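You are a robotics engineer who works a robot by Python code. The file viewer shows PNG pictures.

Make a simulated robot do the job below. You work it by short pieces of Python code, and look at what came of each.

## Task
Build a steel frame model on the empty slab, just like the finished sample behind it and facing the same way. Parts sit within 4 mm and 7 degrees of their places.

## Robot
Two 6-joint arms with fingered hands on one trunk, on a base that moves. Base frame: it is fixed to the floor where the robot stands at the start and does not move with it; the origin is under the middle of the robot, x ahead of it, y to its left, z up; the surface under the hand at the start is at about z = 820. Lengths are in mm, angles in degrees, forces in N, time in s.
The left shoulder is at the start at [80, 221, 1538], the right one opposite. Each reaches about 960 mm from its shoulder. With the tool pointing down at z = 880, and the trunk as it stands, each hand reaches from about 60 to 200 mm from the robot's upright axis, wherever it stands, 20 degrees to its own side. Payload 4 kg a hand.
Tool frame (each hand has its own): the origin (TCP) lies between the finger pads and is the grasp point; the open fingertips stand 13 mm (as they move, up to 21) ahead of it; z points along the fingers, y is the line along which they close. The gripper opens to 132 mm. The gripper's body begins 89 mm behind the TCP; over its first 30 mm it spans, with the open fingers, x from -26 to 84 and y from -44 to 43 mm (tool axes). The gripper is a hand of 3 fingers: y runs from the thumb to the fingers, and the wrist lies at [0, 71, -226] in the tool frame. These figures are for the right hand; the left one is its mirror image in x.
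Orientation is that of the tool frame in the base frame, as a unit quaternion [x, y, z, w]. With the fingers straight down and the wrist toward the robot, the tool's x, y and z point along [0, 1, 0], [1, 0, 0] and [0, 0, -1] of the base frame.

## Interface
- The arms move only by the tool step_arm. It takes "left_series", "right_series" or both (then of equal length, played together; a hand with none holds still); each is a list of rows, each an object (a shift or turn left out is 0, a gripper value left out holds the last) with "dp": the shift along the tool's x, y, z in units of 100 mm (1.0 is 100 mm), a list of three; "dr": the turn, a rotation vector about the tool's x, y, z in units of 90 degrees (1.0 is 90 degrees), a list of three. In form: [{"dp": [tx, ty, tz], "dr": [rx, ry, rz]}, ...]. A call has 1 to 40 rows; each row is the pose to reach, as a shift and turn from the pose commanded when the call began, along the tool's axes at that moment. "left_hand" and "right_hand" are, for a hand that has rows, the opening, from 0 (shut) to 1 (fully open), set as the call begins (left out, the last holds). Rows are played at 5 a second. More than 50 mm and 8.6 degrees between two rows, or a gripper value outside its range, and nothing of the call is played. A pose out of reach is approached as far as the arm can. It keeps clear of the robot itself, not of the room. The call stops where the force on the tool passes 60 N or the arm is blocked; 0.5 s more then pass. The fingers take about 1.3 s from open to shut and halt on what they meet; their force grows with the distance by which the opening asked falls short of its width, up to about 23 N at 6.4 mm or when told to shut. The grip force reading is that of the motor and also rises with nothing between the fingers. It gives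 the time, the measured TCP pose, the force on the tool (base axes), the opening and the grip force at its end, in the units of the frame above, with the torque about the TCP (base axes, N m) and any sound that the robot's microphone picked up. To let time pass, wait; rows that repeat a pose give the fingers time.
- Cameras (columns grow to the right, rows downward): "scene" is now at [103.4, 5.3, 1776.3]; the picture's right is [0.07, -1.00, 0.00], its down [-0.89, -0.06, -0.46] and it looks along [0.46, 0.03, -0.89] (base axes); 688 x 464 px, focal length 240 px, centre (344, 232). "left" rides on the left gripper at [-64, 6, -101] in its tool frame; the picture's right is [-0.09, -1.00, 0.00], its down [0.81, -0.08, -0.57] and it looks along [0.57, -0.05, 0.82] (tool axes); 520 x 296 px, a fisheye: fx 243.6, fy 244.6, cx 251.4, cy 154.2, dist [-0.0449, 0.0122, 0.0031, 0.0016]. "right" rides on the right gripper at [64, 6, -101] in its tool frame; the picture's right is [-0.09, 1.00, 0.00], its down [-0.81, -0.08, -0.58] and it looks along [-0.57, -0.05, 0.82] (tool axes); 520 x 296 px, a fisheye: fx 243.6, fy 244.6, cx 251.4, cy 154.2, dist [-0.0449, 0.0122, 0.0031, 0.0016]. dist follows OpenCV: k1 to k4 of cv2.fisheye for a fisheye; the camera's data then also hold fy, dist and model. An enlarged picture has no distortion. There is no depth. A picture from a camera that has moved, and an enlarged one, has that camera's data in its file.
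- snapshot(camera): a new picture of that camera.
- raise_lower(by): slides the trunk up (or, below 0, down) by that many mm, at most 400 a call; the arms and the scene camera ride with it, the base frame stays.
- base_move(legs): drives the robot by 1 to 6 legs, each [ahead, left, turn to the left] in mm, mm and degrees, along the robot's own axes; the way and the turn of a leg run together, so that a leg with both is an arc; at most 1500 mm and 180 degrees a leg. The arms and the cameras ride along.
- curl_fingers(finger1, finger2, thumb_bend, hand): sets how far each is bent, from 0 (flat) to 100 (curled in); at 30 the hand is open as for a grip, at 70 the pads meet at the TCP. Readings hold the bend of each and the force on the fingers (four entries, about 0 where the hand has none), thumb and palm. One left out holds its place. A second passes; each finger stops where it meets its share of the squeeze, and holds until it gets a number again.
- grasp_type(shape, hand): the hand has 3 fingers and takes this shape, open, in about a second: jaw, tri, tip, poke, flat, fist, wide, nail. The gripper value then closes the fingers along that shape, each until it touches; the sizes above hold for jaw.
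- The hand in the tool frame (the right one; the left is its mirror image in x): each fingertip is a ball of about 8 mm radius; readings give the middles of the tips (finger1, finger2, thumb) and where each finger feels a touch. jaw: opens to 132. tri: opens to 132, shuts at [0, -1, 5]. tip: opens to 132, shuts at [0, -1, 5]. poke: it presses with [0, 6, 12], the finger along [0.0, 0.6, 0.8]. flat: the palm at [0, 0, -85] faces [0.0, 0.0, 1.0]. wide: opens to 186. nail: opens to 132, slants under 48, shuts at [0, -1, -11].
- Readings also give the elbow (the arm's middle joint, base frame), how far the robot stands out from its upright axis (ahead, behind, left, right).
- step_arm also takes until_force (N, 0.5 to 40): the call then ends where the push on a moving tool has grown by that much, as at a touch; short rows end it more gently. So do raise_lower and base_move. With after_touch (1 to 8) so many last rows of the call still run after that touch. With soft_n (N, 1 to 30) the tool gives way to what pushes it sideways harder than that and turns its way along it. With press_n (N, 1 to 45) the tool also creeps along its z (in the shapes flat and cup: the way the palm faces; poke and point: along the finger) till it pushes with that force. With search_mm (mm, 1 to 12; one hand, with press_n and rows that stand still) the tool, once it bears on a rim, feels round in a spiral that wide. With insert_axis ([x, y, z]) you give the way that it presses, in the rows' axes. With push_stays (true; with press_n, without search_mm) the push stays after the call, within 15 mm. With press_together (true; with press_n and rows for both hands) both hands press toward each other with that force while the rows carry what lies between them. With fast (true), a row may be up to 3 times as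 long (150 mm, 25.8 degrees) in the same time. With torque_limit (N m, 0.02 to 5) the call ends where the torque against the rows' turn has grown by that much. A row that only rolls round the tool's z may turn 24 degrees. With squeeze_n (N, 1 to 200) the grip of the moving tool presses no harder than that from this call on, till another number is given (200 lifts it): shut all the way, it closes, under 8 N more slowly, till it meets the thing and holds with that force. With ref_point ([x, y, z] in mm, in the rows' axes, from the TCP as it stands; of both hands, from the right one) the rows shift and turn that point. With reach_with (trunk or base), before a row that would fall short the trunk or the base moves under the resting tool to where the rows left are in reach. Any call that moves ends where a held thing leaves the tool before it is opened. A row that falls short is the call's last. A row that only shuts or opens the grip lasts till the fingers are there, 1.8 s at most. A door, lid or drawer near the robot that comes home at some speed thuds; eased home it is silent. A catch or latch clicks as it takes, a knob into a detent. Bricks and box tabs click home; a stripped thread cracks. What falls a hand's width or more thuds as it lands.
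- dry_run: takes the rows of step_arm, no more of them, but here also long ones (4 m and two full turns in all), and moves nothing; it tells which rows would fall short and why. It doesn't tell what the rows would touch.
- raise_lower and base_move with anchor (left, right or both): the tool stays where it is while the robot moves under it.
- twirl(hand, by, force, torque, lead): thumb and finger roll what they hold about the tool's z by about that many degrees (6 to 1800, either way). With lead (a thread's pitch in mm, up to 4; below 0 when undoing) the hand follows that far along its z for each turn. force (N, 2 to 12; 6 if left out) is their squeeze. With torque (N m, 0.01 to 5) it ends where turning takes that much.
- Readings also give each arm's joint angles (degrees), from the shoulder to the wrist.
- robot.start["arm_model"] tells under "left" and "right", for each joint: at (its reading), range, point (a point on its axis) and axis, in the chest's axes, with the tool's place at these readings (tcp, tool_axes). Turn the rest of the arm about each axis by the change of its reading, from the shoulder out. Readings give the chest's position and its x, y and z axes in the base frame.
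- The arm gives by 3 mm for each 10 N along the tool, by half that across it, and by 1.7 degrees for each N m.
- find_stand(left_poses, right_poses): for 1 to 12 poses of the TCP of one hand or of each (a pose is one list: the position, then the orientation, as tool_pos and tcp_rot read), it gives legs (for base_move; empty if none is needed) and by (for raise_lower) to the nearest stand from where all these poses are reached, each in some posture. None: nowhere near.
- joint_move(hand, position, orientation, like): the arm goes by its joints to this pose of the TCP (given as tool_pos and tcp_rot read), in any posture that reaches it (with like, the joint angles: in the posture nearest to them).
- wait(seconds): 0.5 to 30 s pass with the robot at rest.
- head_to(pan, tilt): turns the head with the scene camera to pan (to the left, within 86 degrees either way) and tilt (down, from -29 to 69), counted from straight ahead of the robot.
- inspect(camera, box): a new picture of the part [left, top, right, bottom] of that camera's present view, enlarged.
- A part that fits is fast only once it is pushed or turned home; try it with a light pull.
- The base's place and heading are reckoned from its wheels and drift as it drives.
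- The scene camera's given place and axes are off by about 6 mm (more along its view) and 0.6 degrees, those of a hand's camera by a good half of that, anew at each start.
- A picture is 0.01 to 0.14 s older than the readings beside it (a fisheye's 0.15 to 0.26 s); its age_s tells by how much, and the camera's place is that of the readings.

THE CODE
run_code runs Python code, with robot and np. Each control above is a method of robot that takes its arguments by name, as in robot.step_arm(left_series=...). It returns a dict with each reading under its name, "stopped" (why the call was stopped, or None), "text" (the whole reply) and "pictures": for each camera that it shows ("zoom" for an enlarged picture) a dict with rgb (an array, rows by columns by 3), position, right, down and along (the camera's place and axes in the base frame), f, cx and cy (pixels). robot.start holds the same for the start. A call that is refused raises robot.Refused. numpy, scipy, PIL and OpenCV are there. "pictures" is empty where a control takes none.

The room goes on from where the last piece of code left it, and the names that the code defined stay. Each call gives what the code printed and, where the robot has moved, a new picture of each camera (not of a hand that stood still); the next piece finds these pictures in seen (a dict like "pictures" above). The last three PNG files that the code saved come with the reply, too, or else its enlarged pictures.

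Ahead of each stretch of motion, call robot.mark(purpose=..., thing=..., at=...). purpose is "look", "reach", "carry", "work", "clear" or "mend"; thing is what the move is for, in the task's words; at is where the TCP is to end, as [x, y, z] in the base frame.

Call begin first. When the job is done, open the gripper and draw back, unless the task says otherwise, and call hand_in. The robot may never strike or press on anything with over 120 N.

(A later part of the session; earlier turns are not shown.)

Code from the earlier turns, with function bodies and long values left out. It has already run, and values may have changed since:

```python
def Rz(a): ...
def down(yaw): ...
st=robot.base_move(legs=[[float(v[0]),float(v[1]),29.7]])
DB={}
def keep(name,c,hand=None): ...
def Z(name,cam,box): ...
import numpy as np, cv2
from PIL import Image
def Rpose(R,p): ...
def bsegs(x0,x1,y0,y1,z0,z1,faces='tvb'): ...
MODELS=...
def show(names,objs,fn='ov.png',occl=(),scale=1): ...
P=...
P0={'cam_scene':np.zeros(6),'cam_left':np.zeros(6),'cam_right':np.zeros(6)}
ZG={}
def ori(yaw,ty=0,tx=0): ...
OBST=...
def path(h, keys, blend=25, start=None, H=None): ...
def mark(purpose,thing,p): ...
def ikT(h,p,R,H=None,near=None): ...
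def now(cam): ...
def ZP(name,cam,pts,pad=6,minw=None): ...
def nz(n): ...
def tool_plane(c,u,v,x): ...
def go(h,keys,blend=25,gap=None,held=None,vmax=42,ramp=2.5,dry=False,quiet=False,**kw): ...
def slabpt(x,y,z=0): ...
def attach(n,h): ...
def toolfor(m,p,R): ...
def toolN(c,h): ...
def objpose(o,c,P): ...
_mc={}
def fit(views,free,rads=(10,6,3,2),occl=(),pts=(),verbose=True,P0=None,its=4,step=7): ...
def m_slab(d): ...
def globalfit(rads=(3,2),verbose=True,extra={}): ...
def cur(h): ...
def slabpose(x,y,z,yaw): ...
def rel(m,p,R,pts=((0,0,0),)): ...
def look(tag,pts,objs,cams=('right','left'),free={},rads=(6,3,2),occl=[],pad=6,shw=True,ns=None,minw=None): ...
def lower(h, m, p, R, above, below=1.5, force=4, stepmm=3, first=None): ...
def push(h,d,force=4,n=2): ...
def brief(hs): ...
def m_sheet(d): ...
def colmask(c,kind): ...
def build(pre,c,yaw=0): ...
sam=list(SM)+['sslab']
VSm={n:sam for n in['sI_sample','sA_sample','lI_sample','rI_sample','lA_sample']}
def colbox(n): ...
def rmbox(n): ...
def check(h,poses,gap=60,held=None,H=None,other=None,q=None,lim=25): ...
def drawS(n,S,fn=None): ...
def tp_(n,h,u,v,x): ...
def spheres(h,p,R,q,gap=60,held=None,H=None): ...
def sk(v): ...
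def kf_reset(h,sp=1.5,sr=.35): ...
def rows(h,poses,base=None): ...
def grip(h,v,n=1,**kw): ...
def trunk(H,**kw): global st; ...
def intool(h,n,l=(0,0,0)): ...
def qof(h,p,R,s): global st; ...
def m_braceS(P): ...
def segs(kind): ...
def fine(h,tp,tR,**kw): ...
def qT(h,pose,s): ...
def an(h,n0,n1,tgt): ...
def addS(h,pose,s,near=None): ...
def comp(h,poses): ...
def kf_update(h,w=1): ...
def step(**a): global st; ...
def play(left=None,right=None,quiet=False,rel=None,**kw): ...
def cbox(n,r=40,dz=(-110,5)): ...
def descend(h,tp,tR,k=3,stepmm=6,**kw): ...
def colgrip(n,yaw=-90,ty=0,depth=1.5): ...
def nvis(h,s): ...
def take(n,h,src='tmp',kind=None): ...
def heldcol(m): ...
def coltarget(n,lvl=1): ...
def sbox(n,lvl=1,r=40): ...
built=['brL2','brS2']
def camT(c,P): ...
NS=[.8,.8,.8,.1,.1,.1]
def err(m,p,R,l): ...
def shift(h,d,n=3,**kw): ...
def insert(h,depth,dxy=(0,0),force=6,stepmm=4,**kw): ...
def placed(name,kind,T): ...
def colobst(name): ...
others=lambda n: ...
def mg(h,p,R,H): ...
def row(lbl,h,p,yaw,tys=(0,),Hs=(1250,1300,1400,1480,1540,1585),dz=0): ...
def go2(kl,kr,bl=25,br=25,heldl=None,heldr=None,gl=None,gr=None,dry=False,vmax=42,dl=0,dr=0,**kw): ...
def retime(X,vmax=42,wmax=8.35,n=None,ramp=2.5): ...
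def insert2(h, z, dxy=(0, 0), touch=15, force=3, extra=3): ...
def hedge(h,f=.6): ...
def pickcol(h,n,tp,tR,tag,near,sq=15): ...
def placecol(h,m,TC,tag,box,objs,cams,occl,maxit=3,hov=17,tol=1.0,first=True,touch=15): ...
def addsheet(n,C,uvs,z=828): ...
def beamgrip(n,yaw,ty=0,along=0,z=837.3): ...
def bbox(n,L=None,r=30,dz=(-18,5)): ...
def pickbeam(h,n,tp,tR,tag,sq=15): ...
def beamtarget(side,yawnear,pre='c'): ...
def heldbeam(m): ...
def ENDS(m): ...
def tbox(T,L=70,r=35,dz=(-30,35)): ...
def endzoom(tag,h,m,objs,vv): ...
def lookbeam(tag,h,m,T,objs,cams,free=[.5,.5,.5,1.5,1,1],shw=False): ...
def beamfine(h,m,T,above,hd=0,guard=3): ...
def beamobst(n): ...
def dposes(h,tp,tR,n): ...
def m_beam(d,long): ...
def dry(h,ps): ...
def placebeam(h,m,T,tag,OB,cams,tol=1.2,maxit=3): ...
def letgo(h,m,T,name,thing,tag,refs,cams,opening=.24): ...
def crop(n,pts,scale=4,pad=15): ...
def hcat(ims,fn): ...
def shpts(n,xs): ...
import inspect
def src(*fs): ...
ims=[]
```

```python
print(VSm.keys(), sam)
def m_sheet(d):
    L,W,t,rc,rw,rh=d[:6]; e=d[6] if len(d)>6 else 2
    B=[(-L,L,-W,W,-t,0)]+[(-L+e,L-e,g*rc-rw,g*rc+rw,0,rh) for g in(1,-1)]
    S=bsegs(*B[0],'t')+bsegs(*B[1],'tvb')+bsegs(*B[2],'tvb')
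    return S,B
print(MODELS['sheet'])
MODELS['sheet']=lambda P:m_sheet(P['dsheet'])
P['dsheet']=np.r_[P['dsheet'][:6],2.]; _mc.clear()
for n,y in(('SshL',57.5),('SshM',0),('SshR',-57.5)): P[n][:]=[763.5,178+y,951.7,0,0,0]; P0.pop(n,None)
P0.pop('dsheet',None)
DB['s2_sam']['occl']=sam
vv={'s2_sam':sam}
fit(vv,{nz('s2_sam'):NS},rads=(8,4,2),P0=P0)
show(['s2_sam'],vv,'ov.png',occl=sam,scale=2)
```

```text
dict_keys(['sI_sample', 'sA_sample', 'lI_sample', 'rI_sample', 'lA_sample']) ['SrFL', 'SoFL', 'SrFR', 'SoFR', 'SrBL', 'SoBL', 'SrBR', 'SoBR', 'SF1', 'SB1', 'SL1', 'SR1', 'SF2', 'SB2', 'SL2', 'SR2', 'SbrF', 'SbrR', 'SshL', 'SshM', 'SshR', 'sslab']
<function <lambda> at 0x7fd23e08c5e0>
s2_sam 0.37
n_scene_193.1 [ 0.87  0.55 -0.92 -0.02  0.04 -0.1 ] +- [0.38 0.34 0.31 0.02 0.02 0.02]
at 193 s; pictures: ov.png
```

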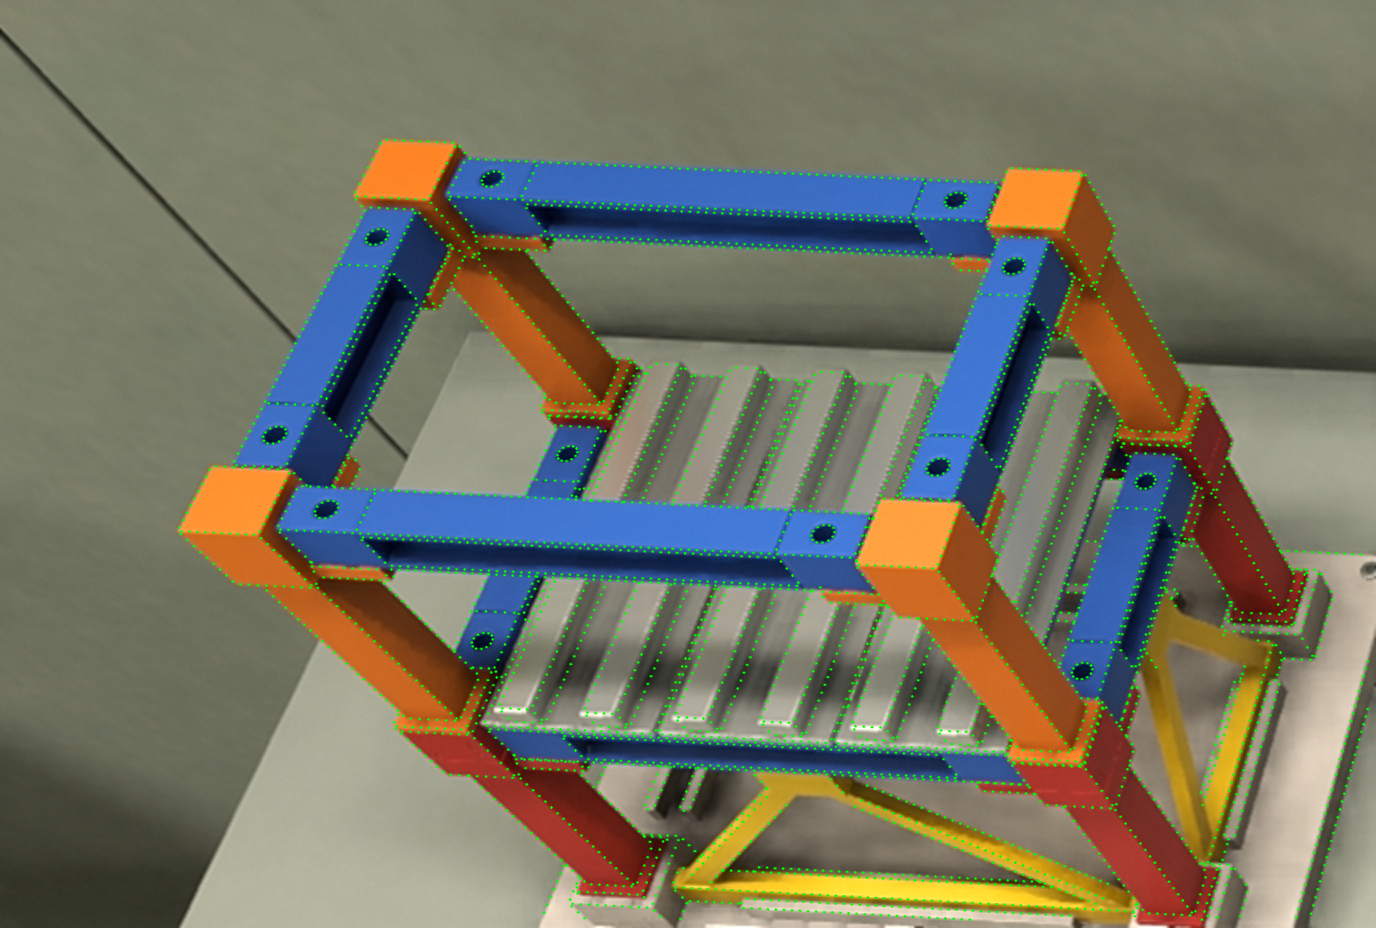

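```python
vv={'s2_sam':sam,'sI_sample':sam,'sA_sample':sam,'s2_shR':['shR'],'s2_shL':['shL'],'s2_shB':['shB']}
for n in('s2_shR','s2_shL','s2_shB'): DB[n]['occl']=[]
print([ (n,ZG.get(n),n in P0) for n in('shR','shL','shB')])
for n in('shR','shL','shB'): P[n][2]=829.5; P0.pop(n,None)
fit({k:v for k,v in vv.items() if 'sh' in k},{n:[5,5,0,0,0,2] for n in('shR','shL','shB')},rads=(14,8,4,2))
fr={n:[2,2,0,0,0,1] for n in('SshL','SshM','SshR')}; fr.update({n:[3,3,0,0,0,2] for n in('shR','shL','shB')}); fr['dsheet']=[1,1,0,1,1,1,1]
fit(vv,fr,rads=(4,3,2))
show(['s2_shR','s2_shL','s2_shB'],vv,'ov.png',occl=[])
```

```text
[('shR', None, False), ('shL', None, False), ('shB', None, False)]
s2_shR/shR 269/295 0.44; s2_shL/shL 275/286 0.32; s2_shB/shB 214/227 0.33
shR [ 471.51 -608.06  829.5     0.      0.      6.9 ] +- [0.17 0.06 0.08]
shL [493.28 140.26 829.5    0.     0.    -3.39] +- [0.17 0.06 0.09]
shB [761.28 -27.66 829.5    0.     0.    -0.91] +- [0.23 0.08 0.1 ]
s2_sam 0.36; sI_sample 0.85; sA_sample 0.93; s2_shR 0.20; s2_shL 0.60; s2_shB 0.30
SshL [763.23 236.37 951.7    0.     0.    -0.02] +- [0.14 0.07 0.08]
SshM [763.25 178.03 951.7    0.     0.    -0.18] +- [0.14 0.08 0.09]
SshR [763.31 121.74 951.7    0.     0.     0.17] +- [0.15 0.08 0.1 ]
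shR [ 472.13 -607.89  829.5     0.      0.      6.84] +- [0.19 0.06 0.07]
shL [493.68 139.99 829.5    0.     0.    -3.37] +- [0.19 0.08 0.1 ]
shB [761.65 -27.83 829.5    0.     0.    -0.9 ] +- [0.23 0.08 0.11]
dsheet [73.93 27.81  2.   14.    5.44  8.51  2.48] +- [0.1  0.05 0.03 0.04 0.09 0.13]
at 193 s; pictures: none, as the robot has not moved
```

```python
c=keep('rnow',now('right'),'right')
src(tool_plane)
for lbl,u,v,x in(('thumb tip',420,265,0),('thumb mid',365,305,0),('thumb knuckle',238,378,8),('f tip',597,215,12),('f mid',680,207,20),('f knuckle',788,282,21)):
    print(lbl,tool_plane(c,u/2,v/2,x))
print(st['right_fingertips'],st['right_finger_gap'],[k for k in st if k.startswith('right')], st.get('right_finger bends'))
ims=[]
for n in('r_shL','r_shB','lp_sh','rI_sh'):
    im=DB[n]['rgb']; print(n,im.shape); ims.append(im)
hcat(ims[:2],'a.png'); hcat(ims[2:],'b.png')
```

```text
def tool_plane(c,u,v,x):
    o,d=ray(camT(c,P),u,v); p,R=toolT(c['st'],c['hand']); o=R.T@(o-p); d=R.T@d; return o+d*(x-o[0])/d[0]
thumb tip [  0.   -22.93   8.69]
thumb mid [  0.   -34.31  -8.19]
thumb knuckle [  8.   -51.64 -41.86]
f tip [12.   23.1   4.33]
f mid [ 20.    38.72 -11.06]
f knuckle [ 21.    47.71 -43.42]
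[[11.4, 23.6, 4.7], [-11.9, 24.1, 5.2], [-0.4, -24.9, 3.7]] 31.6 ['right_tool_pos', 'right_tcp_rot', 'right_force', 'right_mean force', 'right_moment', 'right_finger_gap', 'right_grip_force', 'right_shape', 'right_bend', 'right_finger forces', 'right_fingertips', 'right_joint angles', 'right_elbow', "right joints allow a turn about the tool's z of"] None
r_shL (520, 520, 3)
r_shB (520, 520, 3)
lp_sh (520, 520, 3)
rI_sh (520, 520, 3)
at 193 s; pictures: a.png, b.png
```

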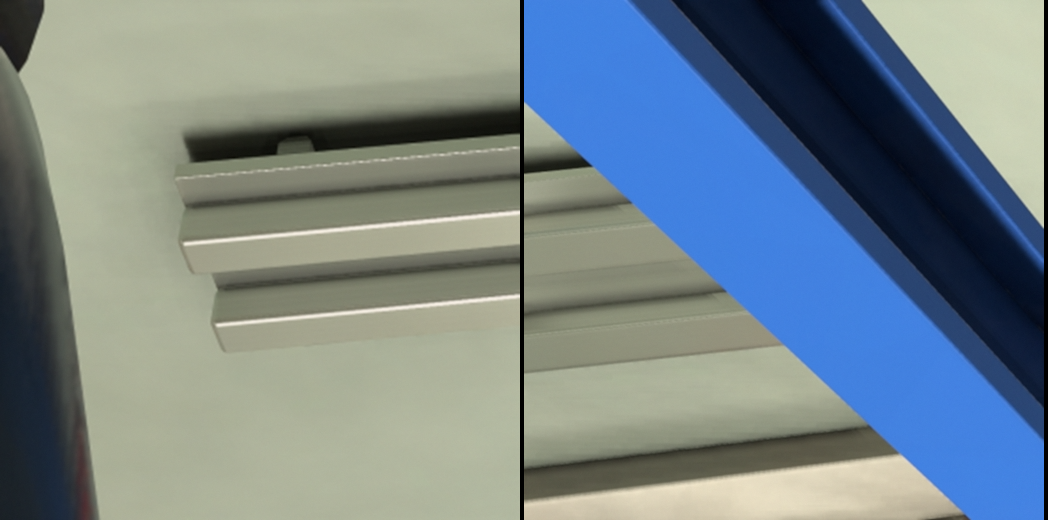

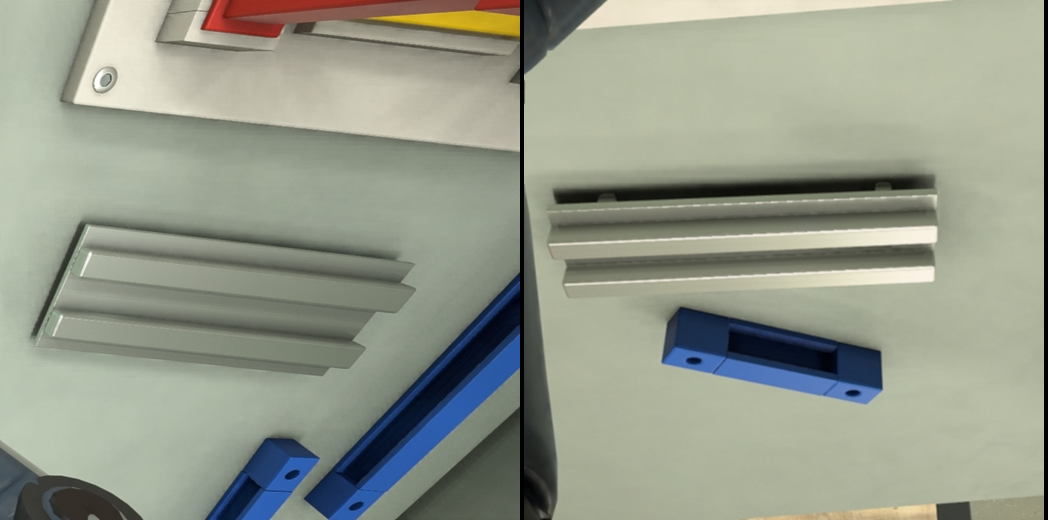

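```python
def shgrip(n,yaw=-90,along=0,ty=0,z=829.5,up=.3):
    w=P[n][5]; Rg=ori(yaw+w,ty); c=np.r_[P[n][:2],z+8+up]+Rz(w)@[along,0,0]
    return c-Rg@[0,-.4,4.6],Rg
m='bLF_h'; TL=beamtarget('L',-90+P[m][5]); lp,lR=toolfor(m,TL[0]+[0,0,27],TL[1]); print(TL[0],Rpose(lR@down(0).T,lp))
rp,rR=shgrip('shR'); print(rp); row('shR','right',rp,-83,Hs=(1400,1450,1492,1540))
row('L1','left',lp,-97,Hs=(1450,1492,1520,1560))
p0,R0=cur('right'); pl,Rl=cur('left')
kr=[(p0+[0,0,55],R0),(np.array([445,-330,1010.]),ori(-140),'j'),(rp+[0,0,70],rR,'j'),(rp+[0,0,25],rR)]
kl=[(lp+[0,40,35],lR,'j'),(lp,lR)]
a,b=go2(kl,kr,heldl=heldbeam(m),gr=48,dry=True,dl=4)
```

```text
pin distance 77.81157829670101
[492.05 -21.24 949.39] [490.12 -23.14 971.55   1.53  -4.02 -96.96]
[ 472.17 -608.29  842.4 ]
shR       r yaw -83 ty 0 1400:2(115,84) 1450:8(107,78) 1492:14(100,74) 1540:20(90,69)
L1        l yaw -97 ty 0 1450:17(126,-124) 1492:23(120,-120) 1520:27(117,-117) 1560:32(110,-113)
left 47 rows; joint margin 21@16 dq 6 end q [  19.  -10.    0.  121.  -32.  -92. -122.] {'arm': (36, 0), 'cFL': (8, 19), 'cFLp': (14, 19), 'cBL': (8, 19), 'cBLq': (15, 46), 'B1': (17, 46), 'F1': (16, 46)}
right 47 rows; joint margin 4@6 dq 11 end q [  11.  -13.    0.  105.   39. -104.   77.] {'brF4': (23, 0), 'F1': (15, 0), 'arm': (36, 0), 'oF4': (0, 38), 'oF4b': (22, 37), 'oF4c': (18, 38), 'oF4q': (18, 37)}
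every row is in reach
at 193 s; pictures: scene
```

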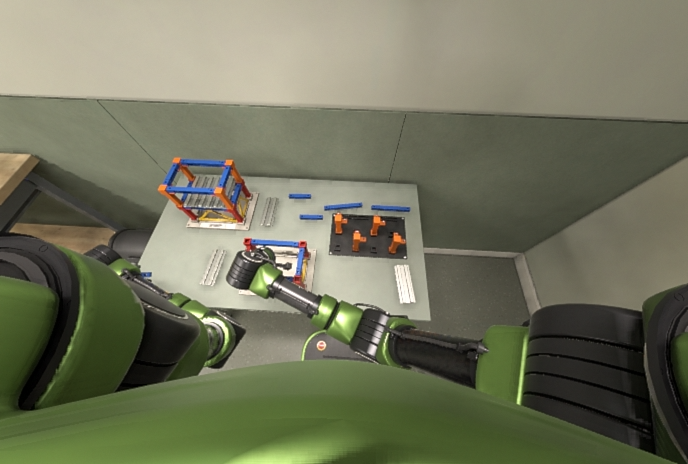

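```python
for mode in 'cJ':
    kr=[(p0+[0,0,50],R0),(np.array([455,-330,985.]),ori(-140),mode),(rp+[-10,20,70],rR,mode),(rp+[0,0,25],rR)]
    ps=retime(path('right',kr)); check('right',ps,48)
    print([ikT('right',*x)[0].round() for x in ps])
kl=[(lp+[0,40,35],lR,'J'),(lp,lR)]
ps=retime(path('left',kl)); check('left',ps,12,heldbeam(m))
kl=[(lp+[0,40,35],lR,'c'),(lp,lR)]
ps=retime(path('left',kl)); check('left',ps,12,heldbeam(m))
```

```text
right 17 rows; joint margin -7@7 dq 346 end q [  11.  -13.    0.  105.   39. -104.   77.] {'brF4': (23, 0), 'F1': (15, 0), 'arm': (36, 0)}
[np.float64(30.0), np.float64(27.0), np.float64(26.0), np.float64(30.0), np.float64(28.0), np.float64(17.0), np.float64(4.0), np.float64(-7.0), np.float64(8.0), np.float64(23.0), np.float64(24.0), np.float64(25.0), np.float64(21.0), np.float64(13.0), np.float64(9.0), np.float64(11.0), np.float64(11.0)]
right 47 rows; joint margin 2@6 dq 11 end q [  11.  -13.    0.  105.   39. -104.   77.] {'brF4': (23, 0), 'F1': (15, 0), 'arm': (36, 0), 'R1': (24, 4)}
[np.float64(30.0), np.float64(26.0), np.float64(26.0), np.float64(28.0), np.float64(25.0), np.float64(14.0), np.float64(2.0), np.float64(6.0), np.float64(11.0), np.float64(16.0), np.float64(21.0), np.float64(26.0), np.float64(28.0), np.float64(28.0), np.float64(28.0), np.float64(28.0), np.float64(29.0), np.float64(29.0), np.float64(29.0), np.float64(29.0), np.float64(29.0), np.float64(29.0), np.float64(29.0), np.float64(29.0), np.float64(28.0), np.float64(28.0), np.float64(27.0), np.float64(27.0), np.float64(26.0), np.float64(26.0), np.float64(25.0), np.float64(24.0), np.float64(24.0), np.float64(23.0), np.float64(23.0), np.float64(22.0), np.float64(20.0), np.float64(18.0), np.float64(17.0), np.float64(15.0), np.float64(13.0), np.float64(12.0), np.float64(10.0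), np.float64(9.0), np.float64(9.0), np.float64(11.0), np.float64(11.0)]
left 16 rows; joint margin 21@12 dq 7 end q [  19.  -10.    0.  121.  -32.  -92. -122.] {'arm': (-68, 15), 'cFL': (8, 15), 'cFLp': (14, 15), 'cBL': (8, 15), 'cBLq': (15, 15), 'B1': (17, 15), 'F1': (16, 15)}
left 16 rows; joint margin 22@12 dq 7 end q [  19.  -10.    0.  121.  -32.  -92. -122.] {'arm': (-68, 15), 'cFL': (8, 15), 'cFLp': (14, 15), 'cBL': (8, 15), 'cBLq': (15, 15), 'B1': (17, 15), 'F1': (16, 15)}
at 193 s; pictures: none, as the robot has not moved
```

```python
Hs=(1400,1450,1492,1540,1580)
rp,rR=shgrip('shR',90); row('shR','right',rp,97,Hs=Hs,dz=30)
for y in(-58,0,58):
    for h,w in(('right',90),('right',-90),('left',-90),('left',90)):
        row('deck%d'%y,h,slabpt(0,y,116.6),w,Hs=Hs,dz=25)
for n in('shL','shB'):
    for w in(90,-90): row(n,'left',shgrip(n,w)[0],w+P[n][5],Hs=Hs,dz=25)
row('shB','right',shgrip('shB',90)[0],90,Hs=(1300,1350)+Hs,dz=25)
```

```text
shR       r yaw 97 ty 0 1400:5(117,-91) 1450:11(109,-86) 1492:16(102,-81) 1540:22(92,-76) 1580:28(83,-72)
deck-58   r yaw 90 ty 0 1400:-27(71,-49) 1450:-21(64,-43) 1492:-15(58,-40) 1540:-7(47,-35) 1580:0(34,-31)
deck-58   r yaw -90 ty 0 1400:24(99,145) 1450:27(94,142) 1492:30(89,139) 1540:33(82,136) 1580:37(75,132)
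deck-58   l yaw -90 ty 0 1400:-12(129,-106) 1450:-6(124,-98) 1492:-1(118,-92) 1540:4(111,-86) 1580:9(105,-82)
deck-58   l yaw 90 ty 0 1400:-11(130,107) 1450:-5(124,99) 1492:0(119,93) 1540:5(111,87) 1580:10(105,83)
deck0     r yaw 90 ty 0 1400:-21(53,-40) 1450:-14(44,-35) 1492:-7(33,-32) 1540:-- 1580:--
deck0     r yaw -90 ty 0 1400:22(89,147) 1450:25(84,144) 1492:28(78,142) 1540:31(71,138) 1580:34(63,134)
deck0     l yaw -90 ty 0 1400:-6(131,-112) 1450:0(125,-105) 1492:5(119,-100) 1540:11(112,-94) 1580:16(106,-90)
deck0     l yaw 90 ty 0 1400:-17(127,100) 1450:-12(121,91) 1492:-6(116,85) 1540:0(109,79) 1580:4(103,75)
deck58    r yaw 90 ty 0 1400:-- 1450:-- 1492:-- 1540:-- 1580:--
deck58    r yaw -90 ty 0 1400:21(77,148) 1450:24(71,146) 1492:27(65,143) 1540:30(56,139) 1580:34(46,134)
deck58    l yaw -90 ty 0 1400:0(130,-119) 1450:6(125,-113) 1492:12(119,-108) 1540:18(112,-102) 1580:23(106,-98)
deck58    l yaw 90 ty 0 1400:-22(123,93) 1450:-17(117,85) 1492:-12(112,78) 1540:-6(105,72) 1580:-1(99,68)
shL       l yaw 87 ty 0 1400:-18(81,47) 1450:-11(72,43) 1492:-4(63,39) 1540:3(50,34) 1580:12(33,30)
shL       l yaw -93 ty 0 1400:35(102,-132) 1450:41(95,-128) 1492:45(87,-124) 1540:50(77,-118) 1580:55(67,-112)
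shB       l yaw 89 ty 0 1400:11(42,69) 1450:14(16,58) 1492:-- 1540:-- 1580:--
shB       l yaw -91 ty 0 1400:26(58,-96) 1450:33(46,-90) 1492:27(29,-82) 1540:-- 1580:--
shB       r yaw 90 ty 0 1300:-- 1350:-- 1400:-- 1450:-- 1492:-- 1540:-- 1580:--
at 193 s; pictures: none, as the robot has not moved
```

```python
rp,rR=shgrip('shR')
kr=[(p0+[0,0,45],R0),(np.array([440,-300,1000.]),ori(140)),(np.array([445,-470,985.]),ori(70)),(np.array([455,-560,940.]),ori(-10)),(rp+[0,0,45],rR),(rp+[0,0,25],rR)]
ps=retime(path('right',kr,blend=20),ramp=2); check('right',ps,48)
print([int(ikT('right',*x)[0].round()) for x in ps])
kl=[(lp+[0,40,35],lR,'c'),(lp,lR)]
a,b=go2(kl,kr,br=20,heldl=heldbeam(m),gr=48,dry=True,dl=6)
```

```text
right 35 rows; joint margin -33@19 dq 10 end q [  11.  -13.    0.  105.   39. -104.   77.] {'brF4': (25, 0), 'F1': (15, 0), 'arm': (37, 0)}
[30, 25, 19, 14, 9, 4, 0, -4, -8, -12, -16, -19, -22, -25, -27, -29, -31, -32, -33, -33, -33, -32, -31, -29, -27, -24, -21, -17, -13, -9, -4, 0, 5, 10, 11]
left 36 rows; joint margin 22@18 dq 7 end q [  19.  -10.    0.  121.  -32.  -92. -122.] {'arm': (36, 0), 'cFL': (8, 21), 'cFLp': (14, 21), 'cBL': (8, 21), 'cBLq': (15, 35), 'B1': (17, 35), 'F1': (16, 35)}
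right 36 rows; joint margin -33@20 dq 9 end q [  11.  -13.    0.  105.   39. -104.   77.] {'brF4': (23, 0), 'F1': (15, 0), 'arm': (36, 0)}
right hand would fall short: row 8, 9, 10, 11, 12, 13, 14, 15, 16, 17, 18, 19, 20, 21, 22, 23, 24, 25, 26, 27, 28, 29, 30, 31, 32, 33, 34, 35, 36 (row 8: joint 5 at its end (1 is at the shoulder); short by 15.0 mm and 5.0 degrees; another posture of the arm reaches the last pose; with reach_with the robot looks for a place from which the rows are in reach)
at 193 s; pictures: scene
```

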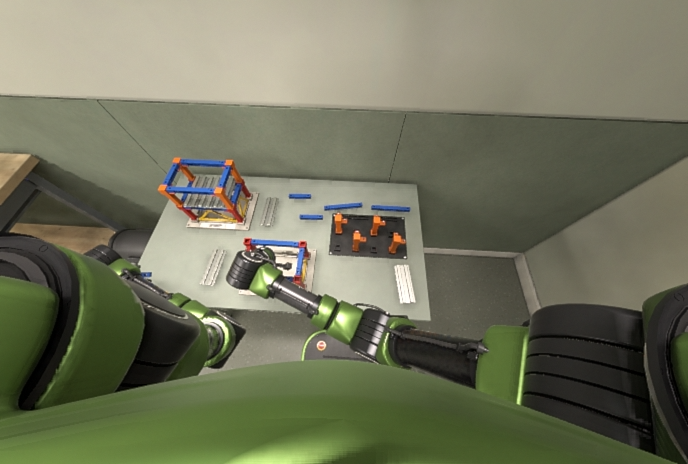

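```python
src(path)
kr=[(p0+[0,0,50],R0),(rp+[-8,15,75],rR,'J'),(rp+[0,0,25],rR)]
ps=retime(path('right',kr,blend=25),ramp=2); check('right',ps,48)
for p,R in ps[::2]: print(Rpose(R@down(0).T,p).round(),int(ikT('right',p,R)[0]))
```

```text
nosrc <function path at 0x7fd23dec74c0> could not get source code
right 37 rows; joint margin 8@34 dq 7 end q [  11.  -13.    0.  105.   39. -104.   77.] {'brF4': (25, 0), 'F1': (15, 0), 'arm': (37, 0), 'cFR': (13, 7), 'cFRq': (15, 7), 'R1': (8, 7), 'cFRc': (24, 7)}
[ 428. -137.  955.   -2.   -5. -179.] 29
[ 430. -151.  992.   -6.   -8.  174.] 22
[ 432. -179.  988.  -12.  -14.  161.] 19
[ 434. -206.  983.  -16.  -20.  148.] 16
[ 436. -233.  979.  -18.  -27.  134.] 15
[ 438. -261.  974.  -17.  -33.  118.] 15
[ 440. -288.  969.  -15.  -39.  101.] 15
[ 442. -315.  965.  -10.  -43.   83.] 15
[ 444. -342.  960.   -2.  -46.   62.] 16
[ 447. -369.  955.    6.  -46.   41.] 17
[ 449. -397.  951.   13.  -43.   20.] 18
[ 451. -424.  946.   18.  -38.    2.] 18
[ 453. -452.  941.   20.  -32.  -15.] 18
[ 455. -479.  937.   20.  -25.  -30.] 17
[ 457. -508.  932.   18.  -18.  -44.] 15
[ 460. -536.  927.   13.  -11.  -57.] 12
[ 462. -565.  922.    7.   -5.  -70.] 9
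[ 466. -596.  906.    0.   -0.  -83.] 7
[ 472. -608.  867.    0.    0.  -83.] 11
at 193 s; pictures: none, as the robot has not moved
```

```python
for bump in(40,np.array([0,0,40.])):
    try:
        kr=[(p0+[0,0,50],R0),(rp+[-8,15,70],rR,'J',bump),(rp+[0,0,25],rR)]
        ps=retime(path('right',kr,blend=25),ramp=2); check('right',ps,48); print(ps[18][0]); break
    except Exception as e: print(e)
a,b=go2(kl,kr,heldl=heldbeam(m),gr=48,dry=True,dl=14)
```

```text
right 37 rows; joint margin 8@34 dq 7 end q [  11.  -13.    0.  105.   39. -104.   77.] {'brF4': (25, 0), 'F1': (15, 0), 'arm': (37, 0)}
[ 486.53 -328.96  992.96]
left 37 rows; joint margin 22@26 dq 7 end q [  19.  -10.    0.  121.  -32.  -92. -122.] {'arm': (36, 0), 'cFL': (8, 29), 'cFLp': (14, 29), 'cBL': (8, 29), 'cBLq': (15, 36), 'B1': (17, 36), 'F1': (16, 36)}
right 37 rows; joint margin 8@33 dq 8 end q [  11.  -13.    0.  105.   39. -104.   77.] {'brF4': (23, 0), 'F1': (15, 0), 'arm': (36, 0)}
every row is in reach
at 193 s; pictures: scene
```

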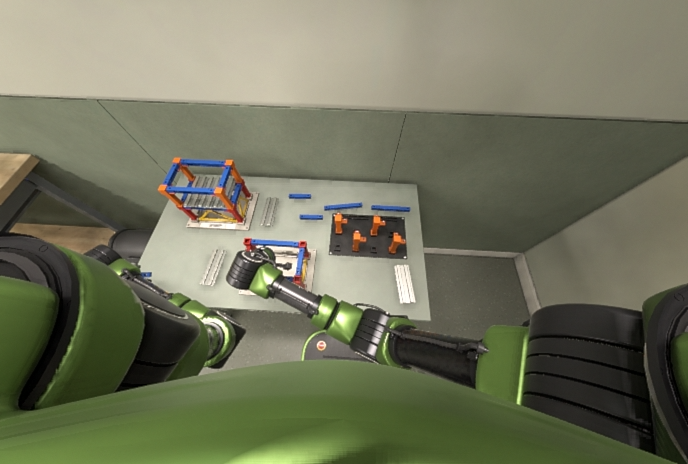

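```python
kr=[(p0+[0,0,50],R0),(rp+[-8,15,70],rR,'J',np.array([0,0,40.])),(rp+[0,0,25],rR)]
a,b=go2(kl,kr,heldl=heldbeam(m),gr=50,dry=True,dl=14)
mark('carry','short blue beam to the lower left side',lp)
go2(kl,kr,heldl=heldbeam(m),gr=50,dl=14,right_hand=.38)
OB={'left':[m,'cFL','cBL','slab'],'scene':[m,'cFL','cBL','cFR','cBR','F1','B1','slab']}
vv=lookbeam('J','left',m,TL,OB,('left','scene'),free=[1,1,1,2,1.5,1.5],shw=True)
```

```text
left 37 rows; joint margin 22@26 dq 7 end q [  19.  -10.    0.  121.  -32.  -92. -122.] {'arm': (36, 0), 'cFL': (8, 29), 'cFLp': (14, 29), 'cBL': (8, 29), 'cBLq': (15, 36), 'B1': (17, 36), 'F1': (16, 36)}
right 37 rows; joint margin 8@33 dq 7 end q [  11.  -13.    0.  105.   39. -104.   77.] {'brF4': (24, 0), 'F1': (16, 0), 'arm': (36, 0)}
every row is in reach
left 37 rows; joint margin 22@26 dq 7 end q [  19.  -10.    0.  121.  -32.  -92. -122.] {'arm': (36, 0), 'cFL': (8, 29), 'cFLp': (14, 29), 'cBL': (8, 29), 'cBLq': (15, 36), 'B1': (17, 36), 'F1': (16, 36)}
right 37 rows; joint margin 8@33 dq 7 end q [  11.  -13.    0.  105.   39. -104.   77.] {'brF4': (24, 0), 'F1': (16, 0), 'arm': (36, 0)}
left T [491.61 -23.53 969.5    1.45  -3.8  -96.87] F [ 0.66 -0.26 -0.9 ] gap 10.9 ff [7.9, 9.4, 0.0, 0.0, 14.8, 0.1] q [  19.  -10.    0.  121.  -32.  -91. -122.] [[-12.4, 6.3, 3.2], [11.0, 4.0, 2.8], [-0.3, -10.6, 2.4]]
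right T [ 471.31 -607.11  866.4     0.04    0.11  -83.44] F [ 0.79 -0.22 -0.1 ] gap 49.7 ff [0.0, 0.0, 0.0, 0.0, 0.0, 0.0] q [  11.  -13.    0.  105.   39. -103.   77.] 
t 202.0 H 1491.4 stopped  [] {}
err left [ 1.5  -0.39 -2.05] [0.22 0.05 0.09]
err right [-0.87  1.18 -1.  ] [ 0.11 -0.02 -0.28]
bLF_h [ -2.08   1.09   5.65  -4.84  -0.4  -83.74]
rel rot [ 0.91 -0.7  -0.49] [ 0.53  0.92 25.1 ] [ 0.52  0.25 26.05]
at 202 s; pictures: scene, right, left, ov.png
```

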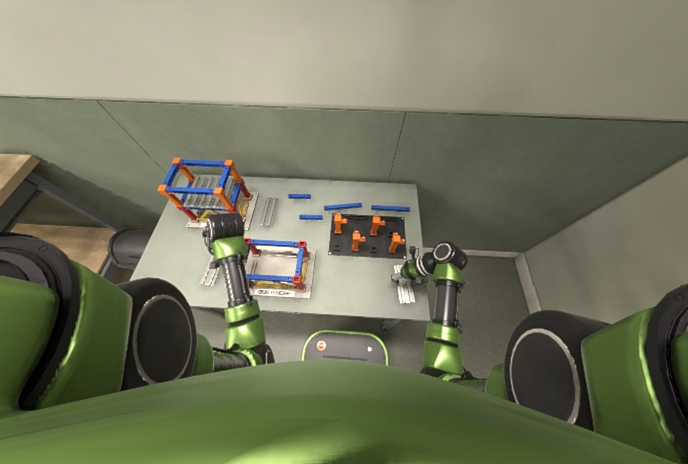

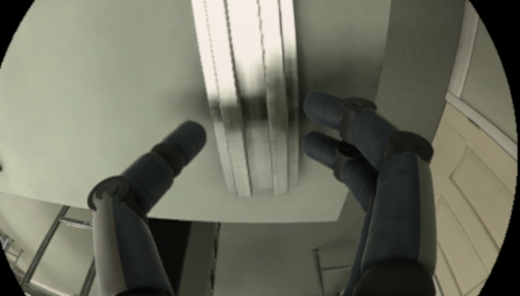

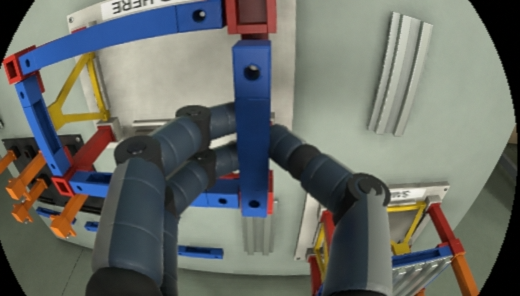

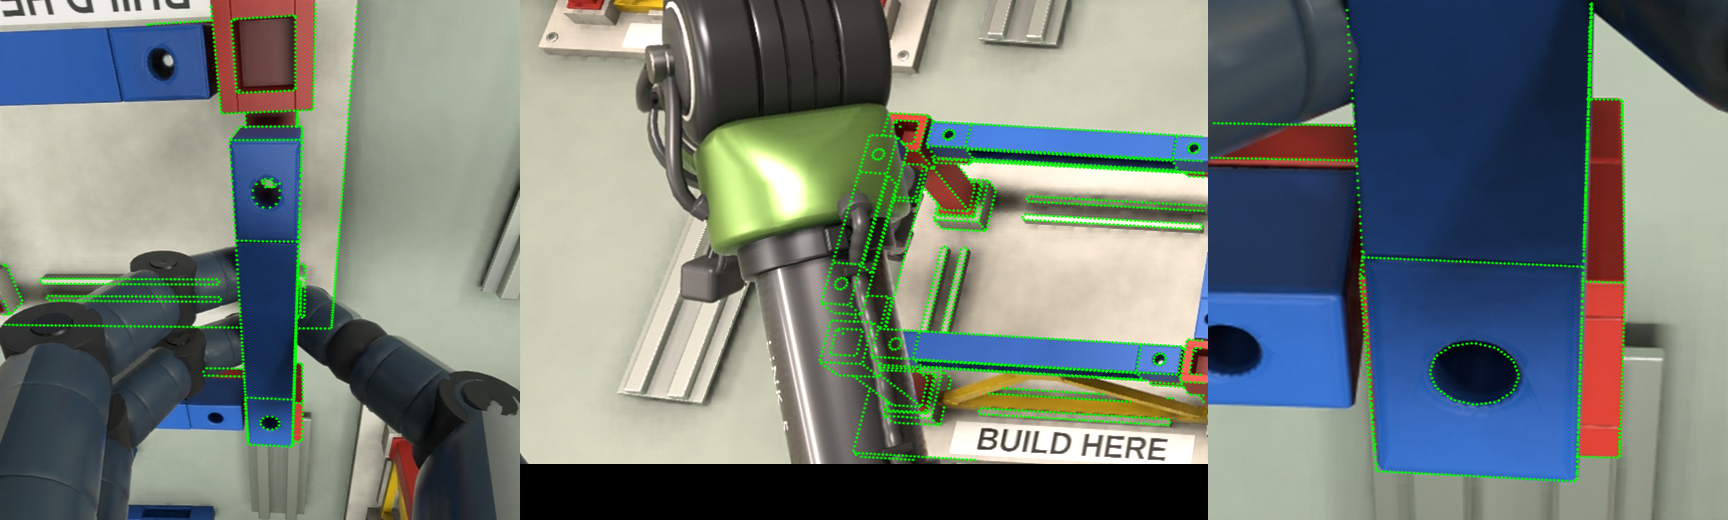

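```python
OB={'left':[m,'cFL','cBL','F1','slab']}
mark('carry','short blue beam onto the lower left pins',toolfor(m,*TL)[0])
ok=placebeam('left',m,TL,'K',OB,('left',)); print(ok)
show(['lKi','lKie0','lKie1'],{n:[m,'cFL','cBL'] for n in('lKi','lKie0','lKie1')},'ov.png',occl=built)
```

```text
bLF_h [ -2.52   1.13   5.22  -5.24   0.03 -83.99]
rel rot [ 0.34 -0.21 -0.19] [-0.37  1.11 16.86] [-0.37  0.85 17.14]
left T [490.63 -24.24 945.2    0.78  -4.73 -96.38] F [-0.48  0.16 -0.2 ] gap 10.4 ff [8.5, 10.5, 0.0, 0.0, 15.9, 0.0] q [  20.  -10.    0.  117.  -31.  -89. -120.] [[-12.2, 5.8, 3.0], [10.7, 3.3, 2.9], [0.0, -11.1, 1.9]]
t 205.7 H 1491.3 stopped stopped in row 9 (left hand): the force on the tool changed by as much as was asked; the commanded pose now li [] {}
bLF_h [ -2.41   1.38   4.88  -5.16   0.07 -84.  ]
rel rot [ 0.11 -0.32 -0.19] [ 0.35 -0.23 -0.33] [ 0.35 -0.5   0.1 ]
True
at 206 s; pictures: scene, left, ov.png
```

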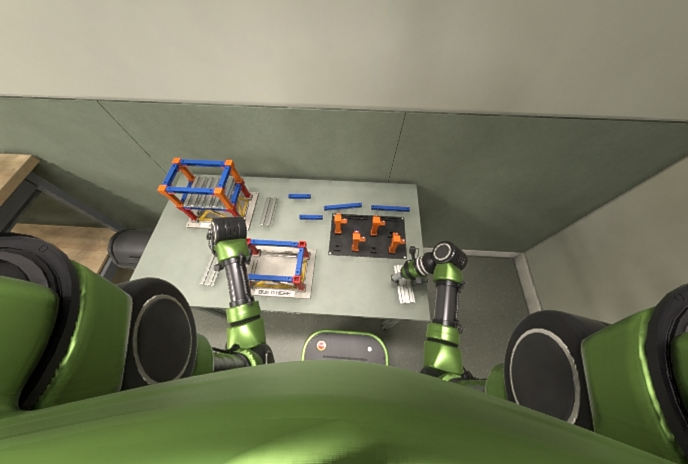

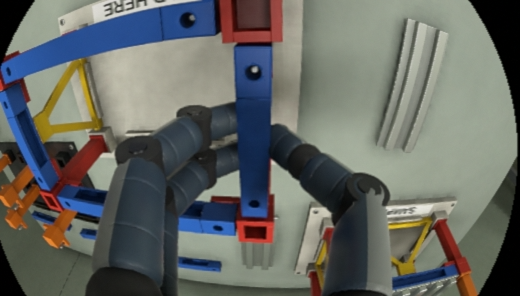

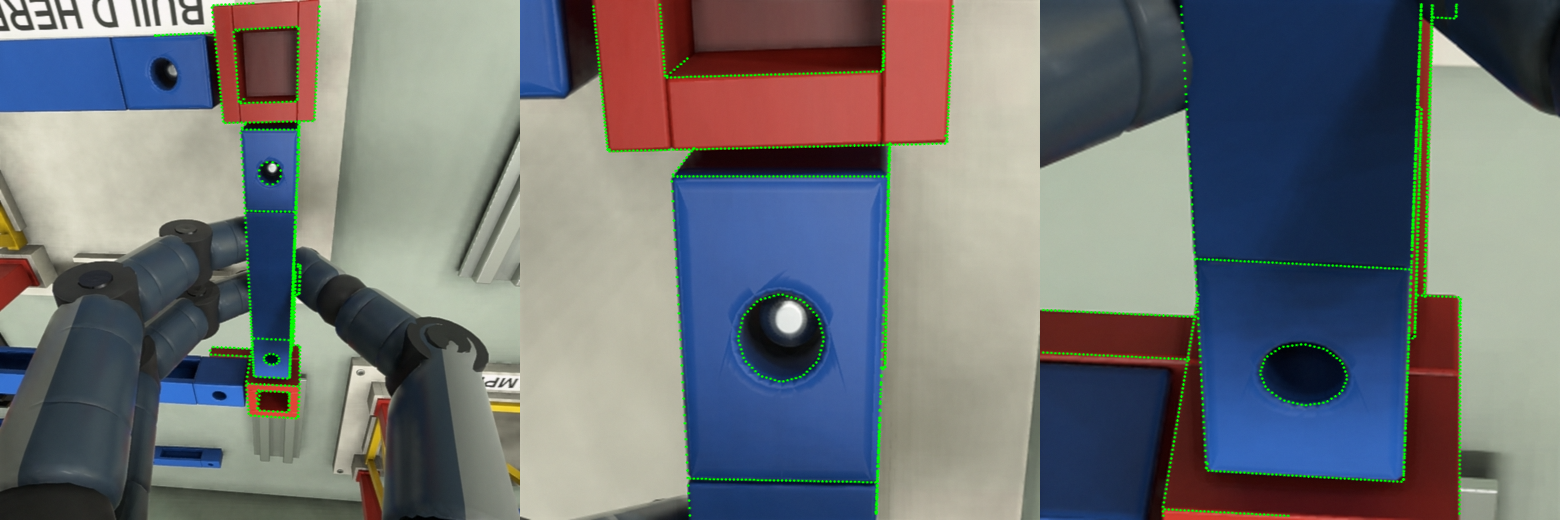

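```python
letgo('left',m,TL,'L1','short blue beam','Lr',['cFL','cBL'],('left',),opening=.36)
lp,lR=shgrip('shL'); OBST.pop('shL',None); p0,R0=cur('left')
kl=[(p0+[0,0,32],R0),(np.r_[lp[:2]-[0,25],975],lR),(lp+[0,0,25],lR)]
ps=retime(path('left',kl,blend=25)); check('left',ps,48); dry('left',ps)
```

```text
left T [490.35 -24.53 945.4    0.61  -4.93 -96.26] F [-0.32 -0.97 -0.6 ] gap 45.9 ff [0.0, 0.0, 0.0, 0.1, 0.0, 0.1] q [  20.  -10.    0.  117.  -31.  -89. -120.] 
t 207.2 H 1491.4 stopped  [] {}
[[-12.0, 30.5, 5.0], [12.4, 31.3, 5.0], [0.1, -32.9, 4.7]]
lLr/L1 179/192 0.11; lLr/cFL 96/111 0.16; lLr/cBL 88/107 0.21; lLr/slab 114/221 0.27
n_left_207.2 [ 0.3   0.23 -0.37 -0.01 -0.06 -0.06] +- [0.25 0.17 0.22 0.07 0.08 0.06]
L1 [492.16 -21.96 949.13   0.12   0.54 179.78] +- [0.29 0.18 0.4  0.33 0.35 0.11]
cFL [427.19 -21.47 952.27   0.11   0.04   1.08] +- [0.26 0.2  0.18 0.35 0.43 0.25]
cBL [556.94 -21.14 952.08   0.1    0.02 -89.75] +- [0.3  0.21 0.18 0.29 0.15 0.43]
rel rot [-0.12 -0.54 -0.21] [ 0.28 -0.61 -0.63] [ 0.28 -0.9   0.11]
left 9 rows; joint margin 22@1 dq 7 end q [  40.    1.    0.   92.  -31.  -66. -127.] {'L1': (13, 0)}
every row is in reach
at 207 s; pictures: scene, left, ov.png
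```

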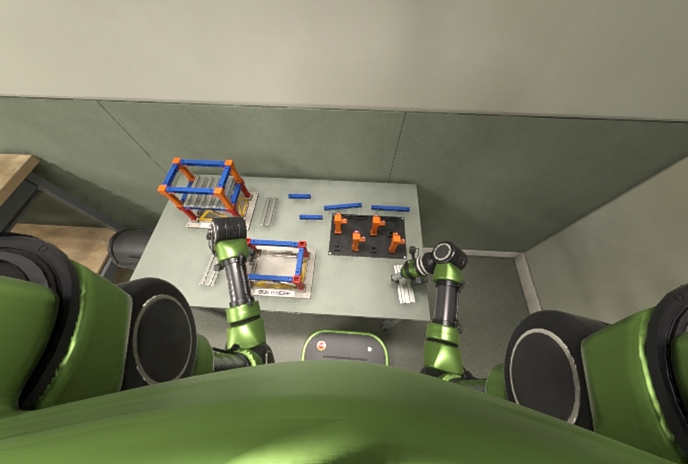

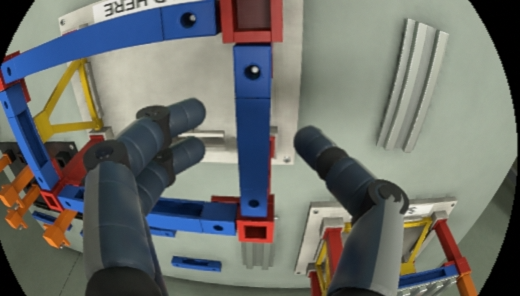

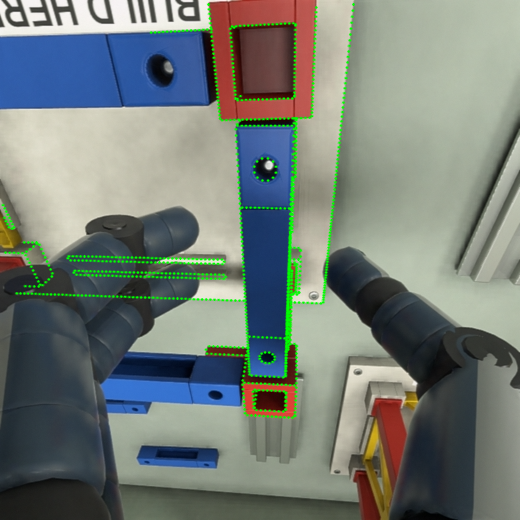

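```python
kl=[(p0+[0,0,42],R0),(np.r_[lp[:2]-[0,20],980],lR),(lp+[0,0,25],lR)]
mark('reach','deck sheet',lp); go('left',kl,vmax=36)
def shbox(n,L=80,r=36,dz=(-9,10)): return bbox(n,L,r,dz)
vv=look('M',shbox('shL'),['shL'],cams=('left','scene'),free={'shL':[1,1,.7,0,0,1]},rads=(8,4,2))
```

```text
left 11 rows; joint margin 22@2 dq 6 end q [  40.    1.    0.   92.  -31.  -66. -127.] {'L1': (12, 0)}
left T [495.1  139.5  866.6   -0.28  -0.17 -93.31] F [-0.16 -0.48 -0.2 ] gap 46.2 ff [0.0, 0.0, 0.0, 0.0, 0.0, 0.1] q [  40.    1.    0.   91.  -31.  -66. -127.] 
t 209.9 H 1491.4 stopped  [] {}
err [ 1.44 -0.1  -0.8 ] [-0.15  0.29  0.06]
lM/shL 361/568 0.46; sM/shL 100/287 0.77
n_left_209.9 [-0.04 -0.04  1.16  0.14  0.06  0.03] +- [0.6  0.6  0.53 0.09 0.09 0.09]
n_scene_209.9 [ 0.11 -0.14  0.02 -0.04 -0.01 -0.06] +- [0.74 0.75 0.77 0.05 0.06 0.07]
shL [493.59 140.28 828.6    0.     0.    -3.41] +- [0.6  0.6  0.52 0.09]
at 210 s; pictures: scene, left, ov.png
```

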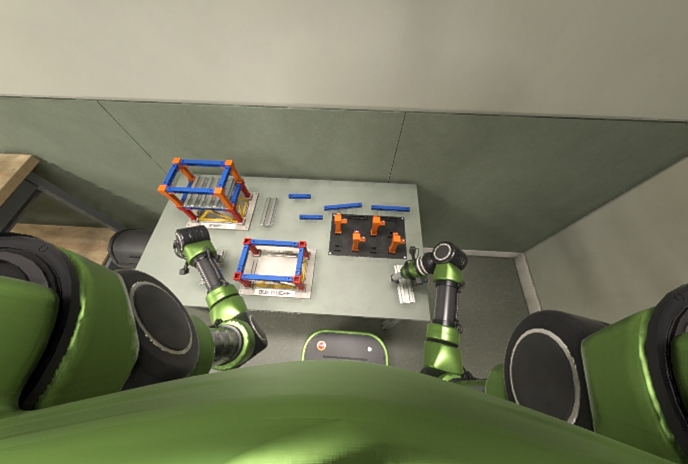

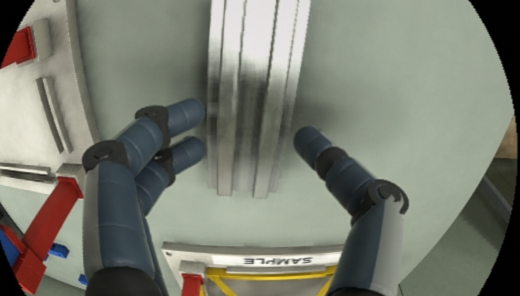

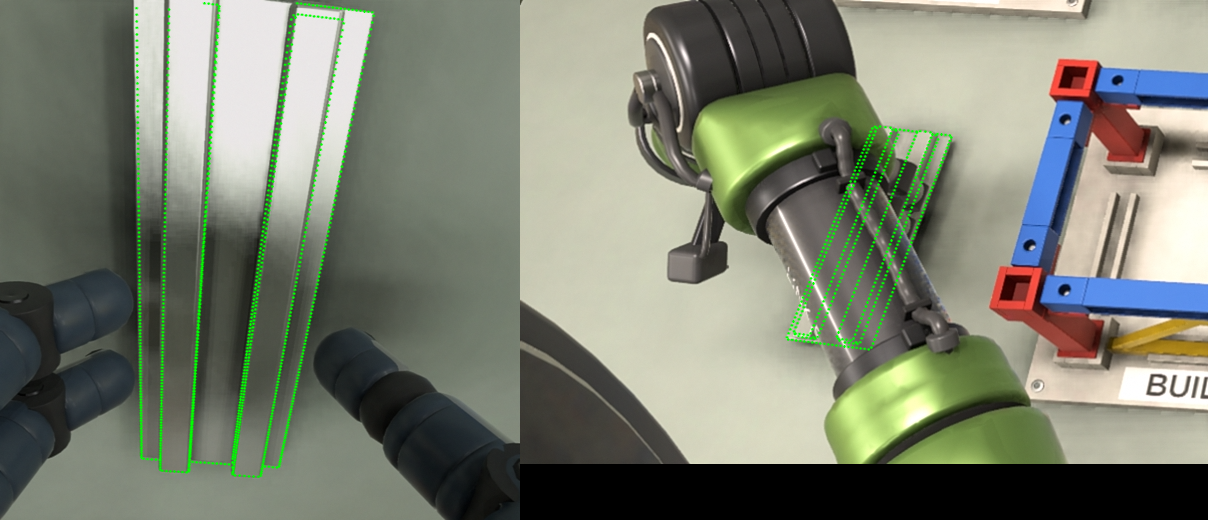

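```python
h='left'; n='shL'
tp,tR=shgrip(n,z=P[n][2],up=-1.8); print(tp)
descend(h,tp+hedge(h),tR,stepmm=4,until_force=2.5)
vv=look('M1',shbox(n),[n],cams=(h,),rads=(8,4,2))
print(intool(h,n),st['left_fingertips'])
```

```text
[493.56 139.88 839.4 ]
left T [492.89 140.88 841.2    0.33  -0.08 -93.45] F [ 0.19 -0.68 -0.3 ] gap 46.9 ff [0.4, 0.3, 0.0, 0.0, 0.4, 0.0] q [  40.    1.    0.   87.  -32.  -62. -125.] [[-12.2, 27.8, 12.3], [10.9, 27.9, 12.4], [0.5, -28.7, 11.5]]
t 212.2 H 1491.4 stopped stopped in row 8 (left hand): the force on the tool changed by as much as was asked; the commanded pose now li [] {}
lM1/shL 295/580 0.74
n_left_212.2 [-0.04 -0.71 -1.18  0.02 -0.05 -0.14] +- [0.05 0.03 0.13 0.09 0.08 0.03]
[ 0.65 -0.17 11.43] [[-11.5, 32.5, 5.5], [11.6, 31.8, 4.2], [0.1, -32.9, 4.7]]
at 212 s; pictures: scene, left, ov.png
```

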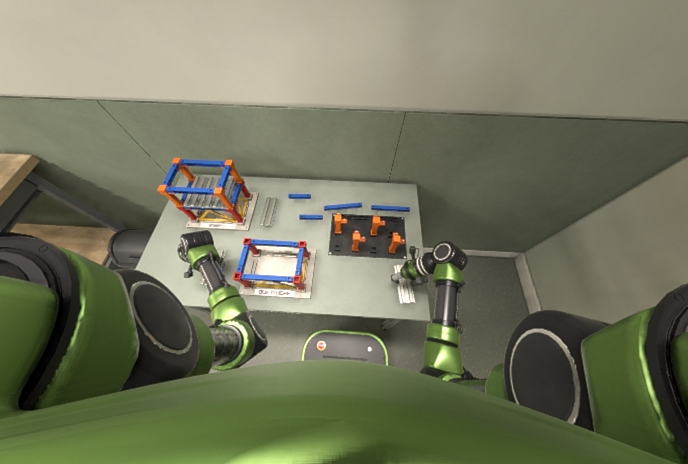

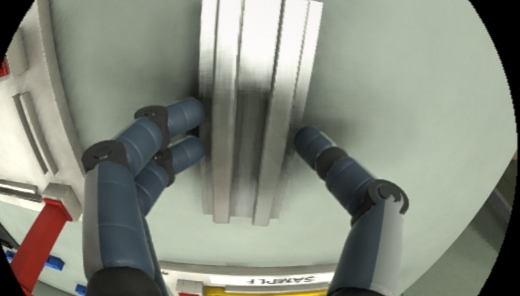

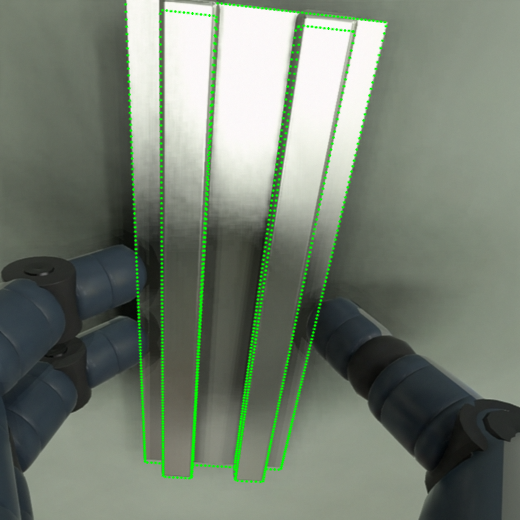

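```python
step(left_series=[dict(dp=[0,0,-.01])]*5,left_hand=0.0,squeeze_n=12); brief(['left']); print(st['left_fingertips'])
nz_='n_%s_%.1f'%(h,st['time']); P[nz_]=P['n_left_212.2'].copy()
m=attach(n,h); print(P[m])
vv=look('M2',shbox(m),[m],cams=(h,),free={m:[1.5,1.5,1.5,2,2,2]},ns=[0]*6,rads=(8,5,3,2))
```

```text
left T [491.45 140.78 843.     0.33  -0.08 -93.45] F [0.21 0.57 1.1 ] gap 39.5 ff [6.5, 3.6, 0.0, 0.0, 11.0, 0.0] q [  40.    1.    0.   87.  -32.  -62. -125.] [[-9.1, 26.2, 14.6], [15.4, 26.2, 14.4], [-0.7, -23.0, 5.5]]
t 213.6 H 1491.4 stopped  [] {}
[[-11.8, 25.9, 4.7], [11.5, 27.6, 4.2], [0.5, -28.0, 3.3]]
[ -0.36   2.06 -13.24   0.05   0.39  90.18]
lM2/shL_h 367/579 0.47
n_left_213.6 [-0.04 -0.71 -1.18  0.02 -0.05 -0.14] +- []
shL_h [ -1.87   0.94 -13.65   4.9    0.57  89.74] +- [0.03 0.05 0.12 0.24 0.13 0.03]
at 214 s; pictures: scene, left, ov.png
```

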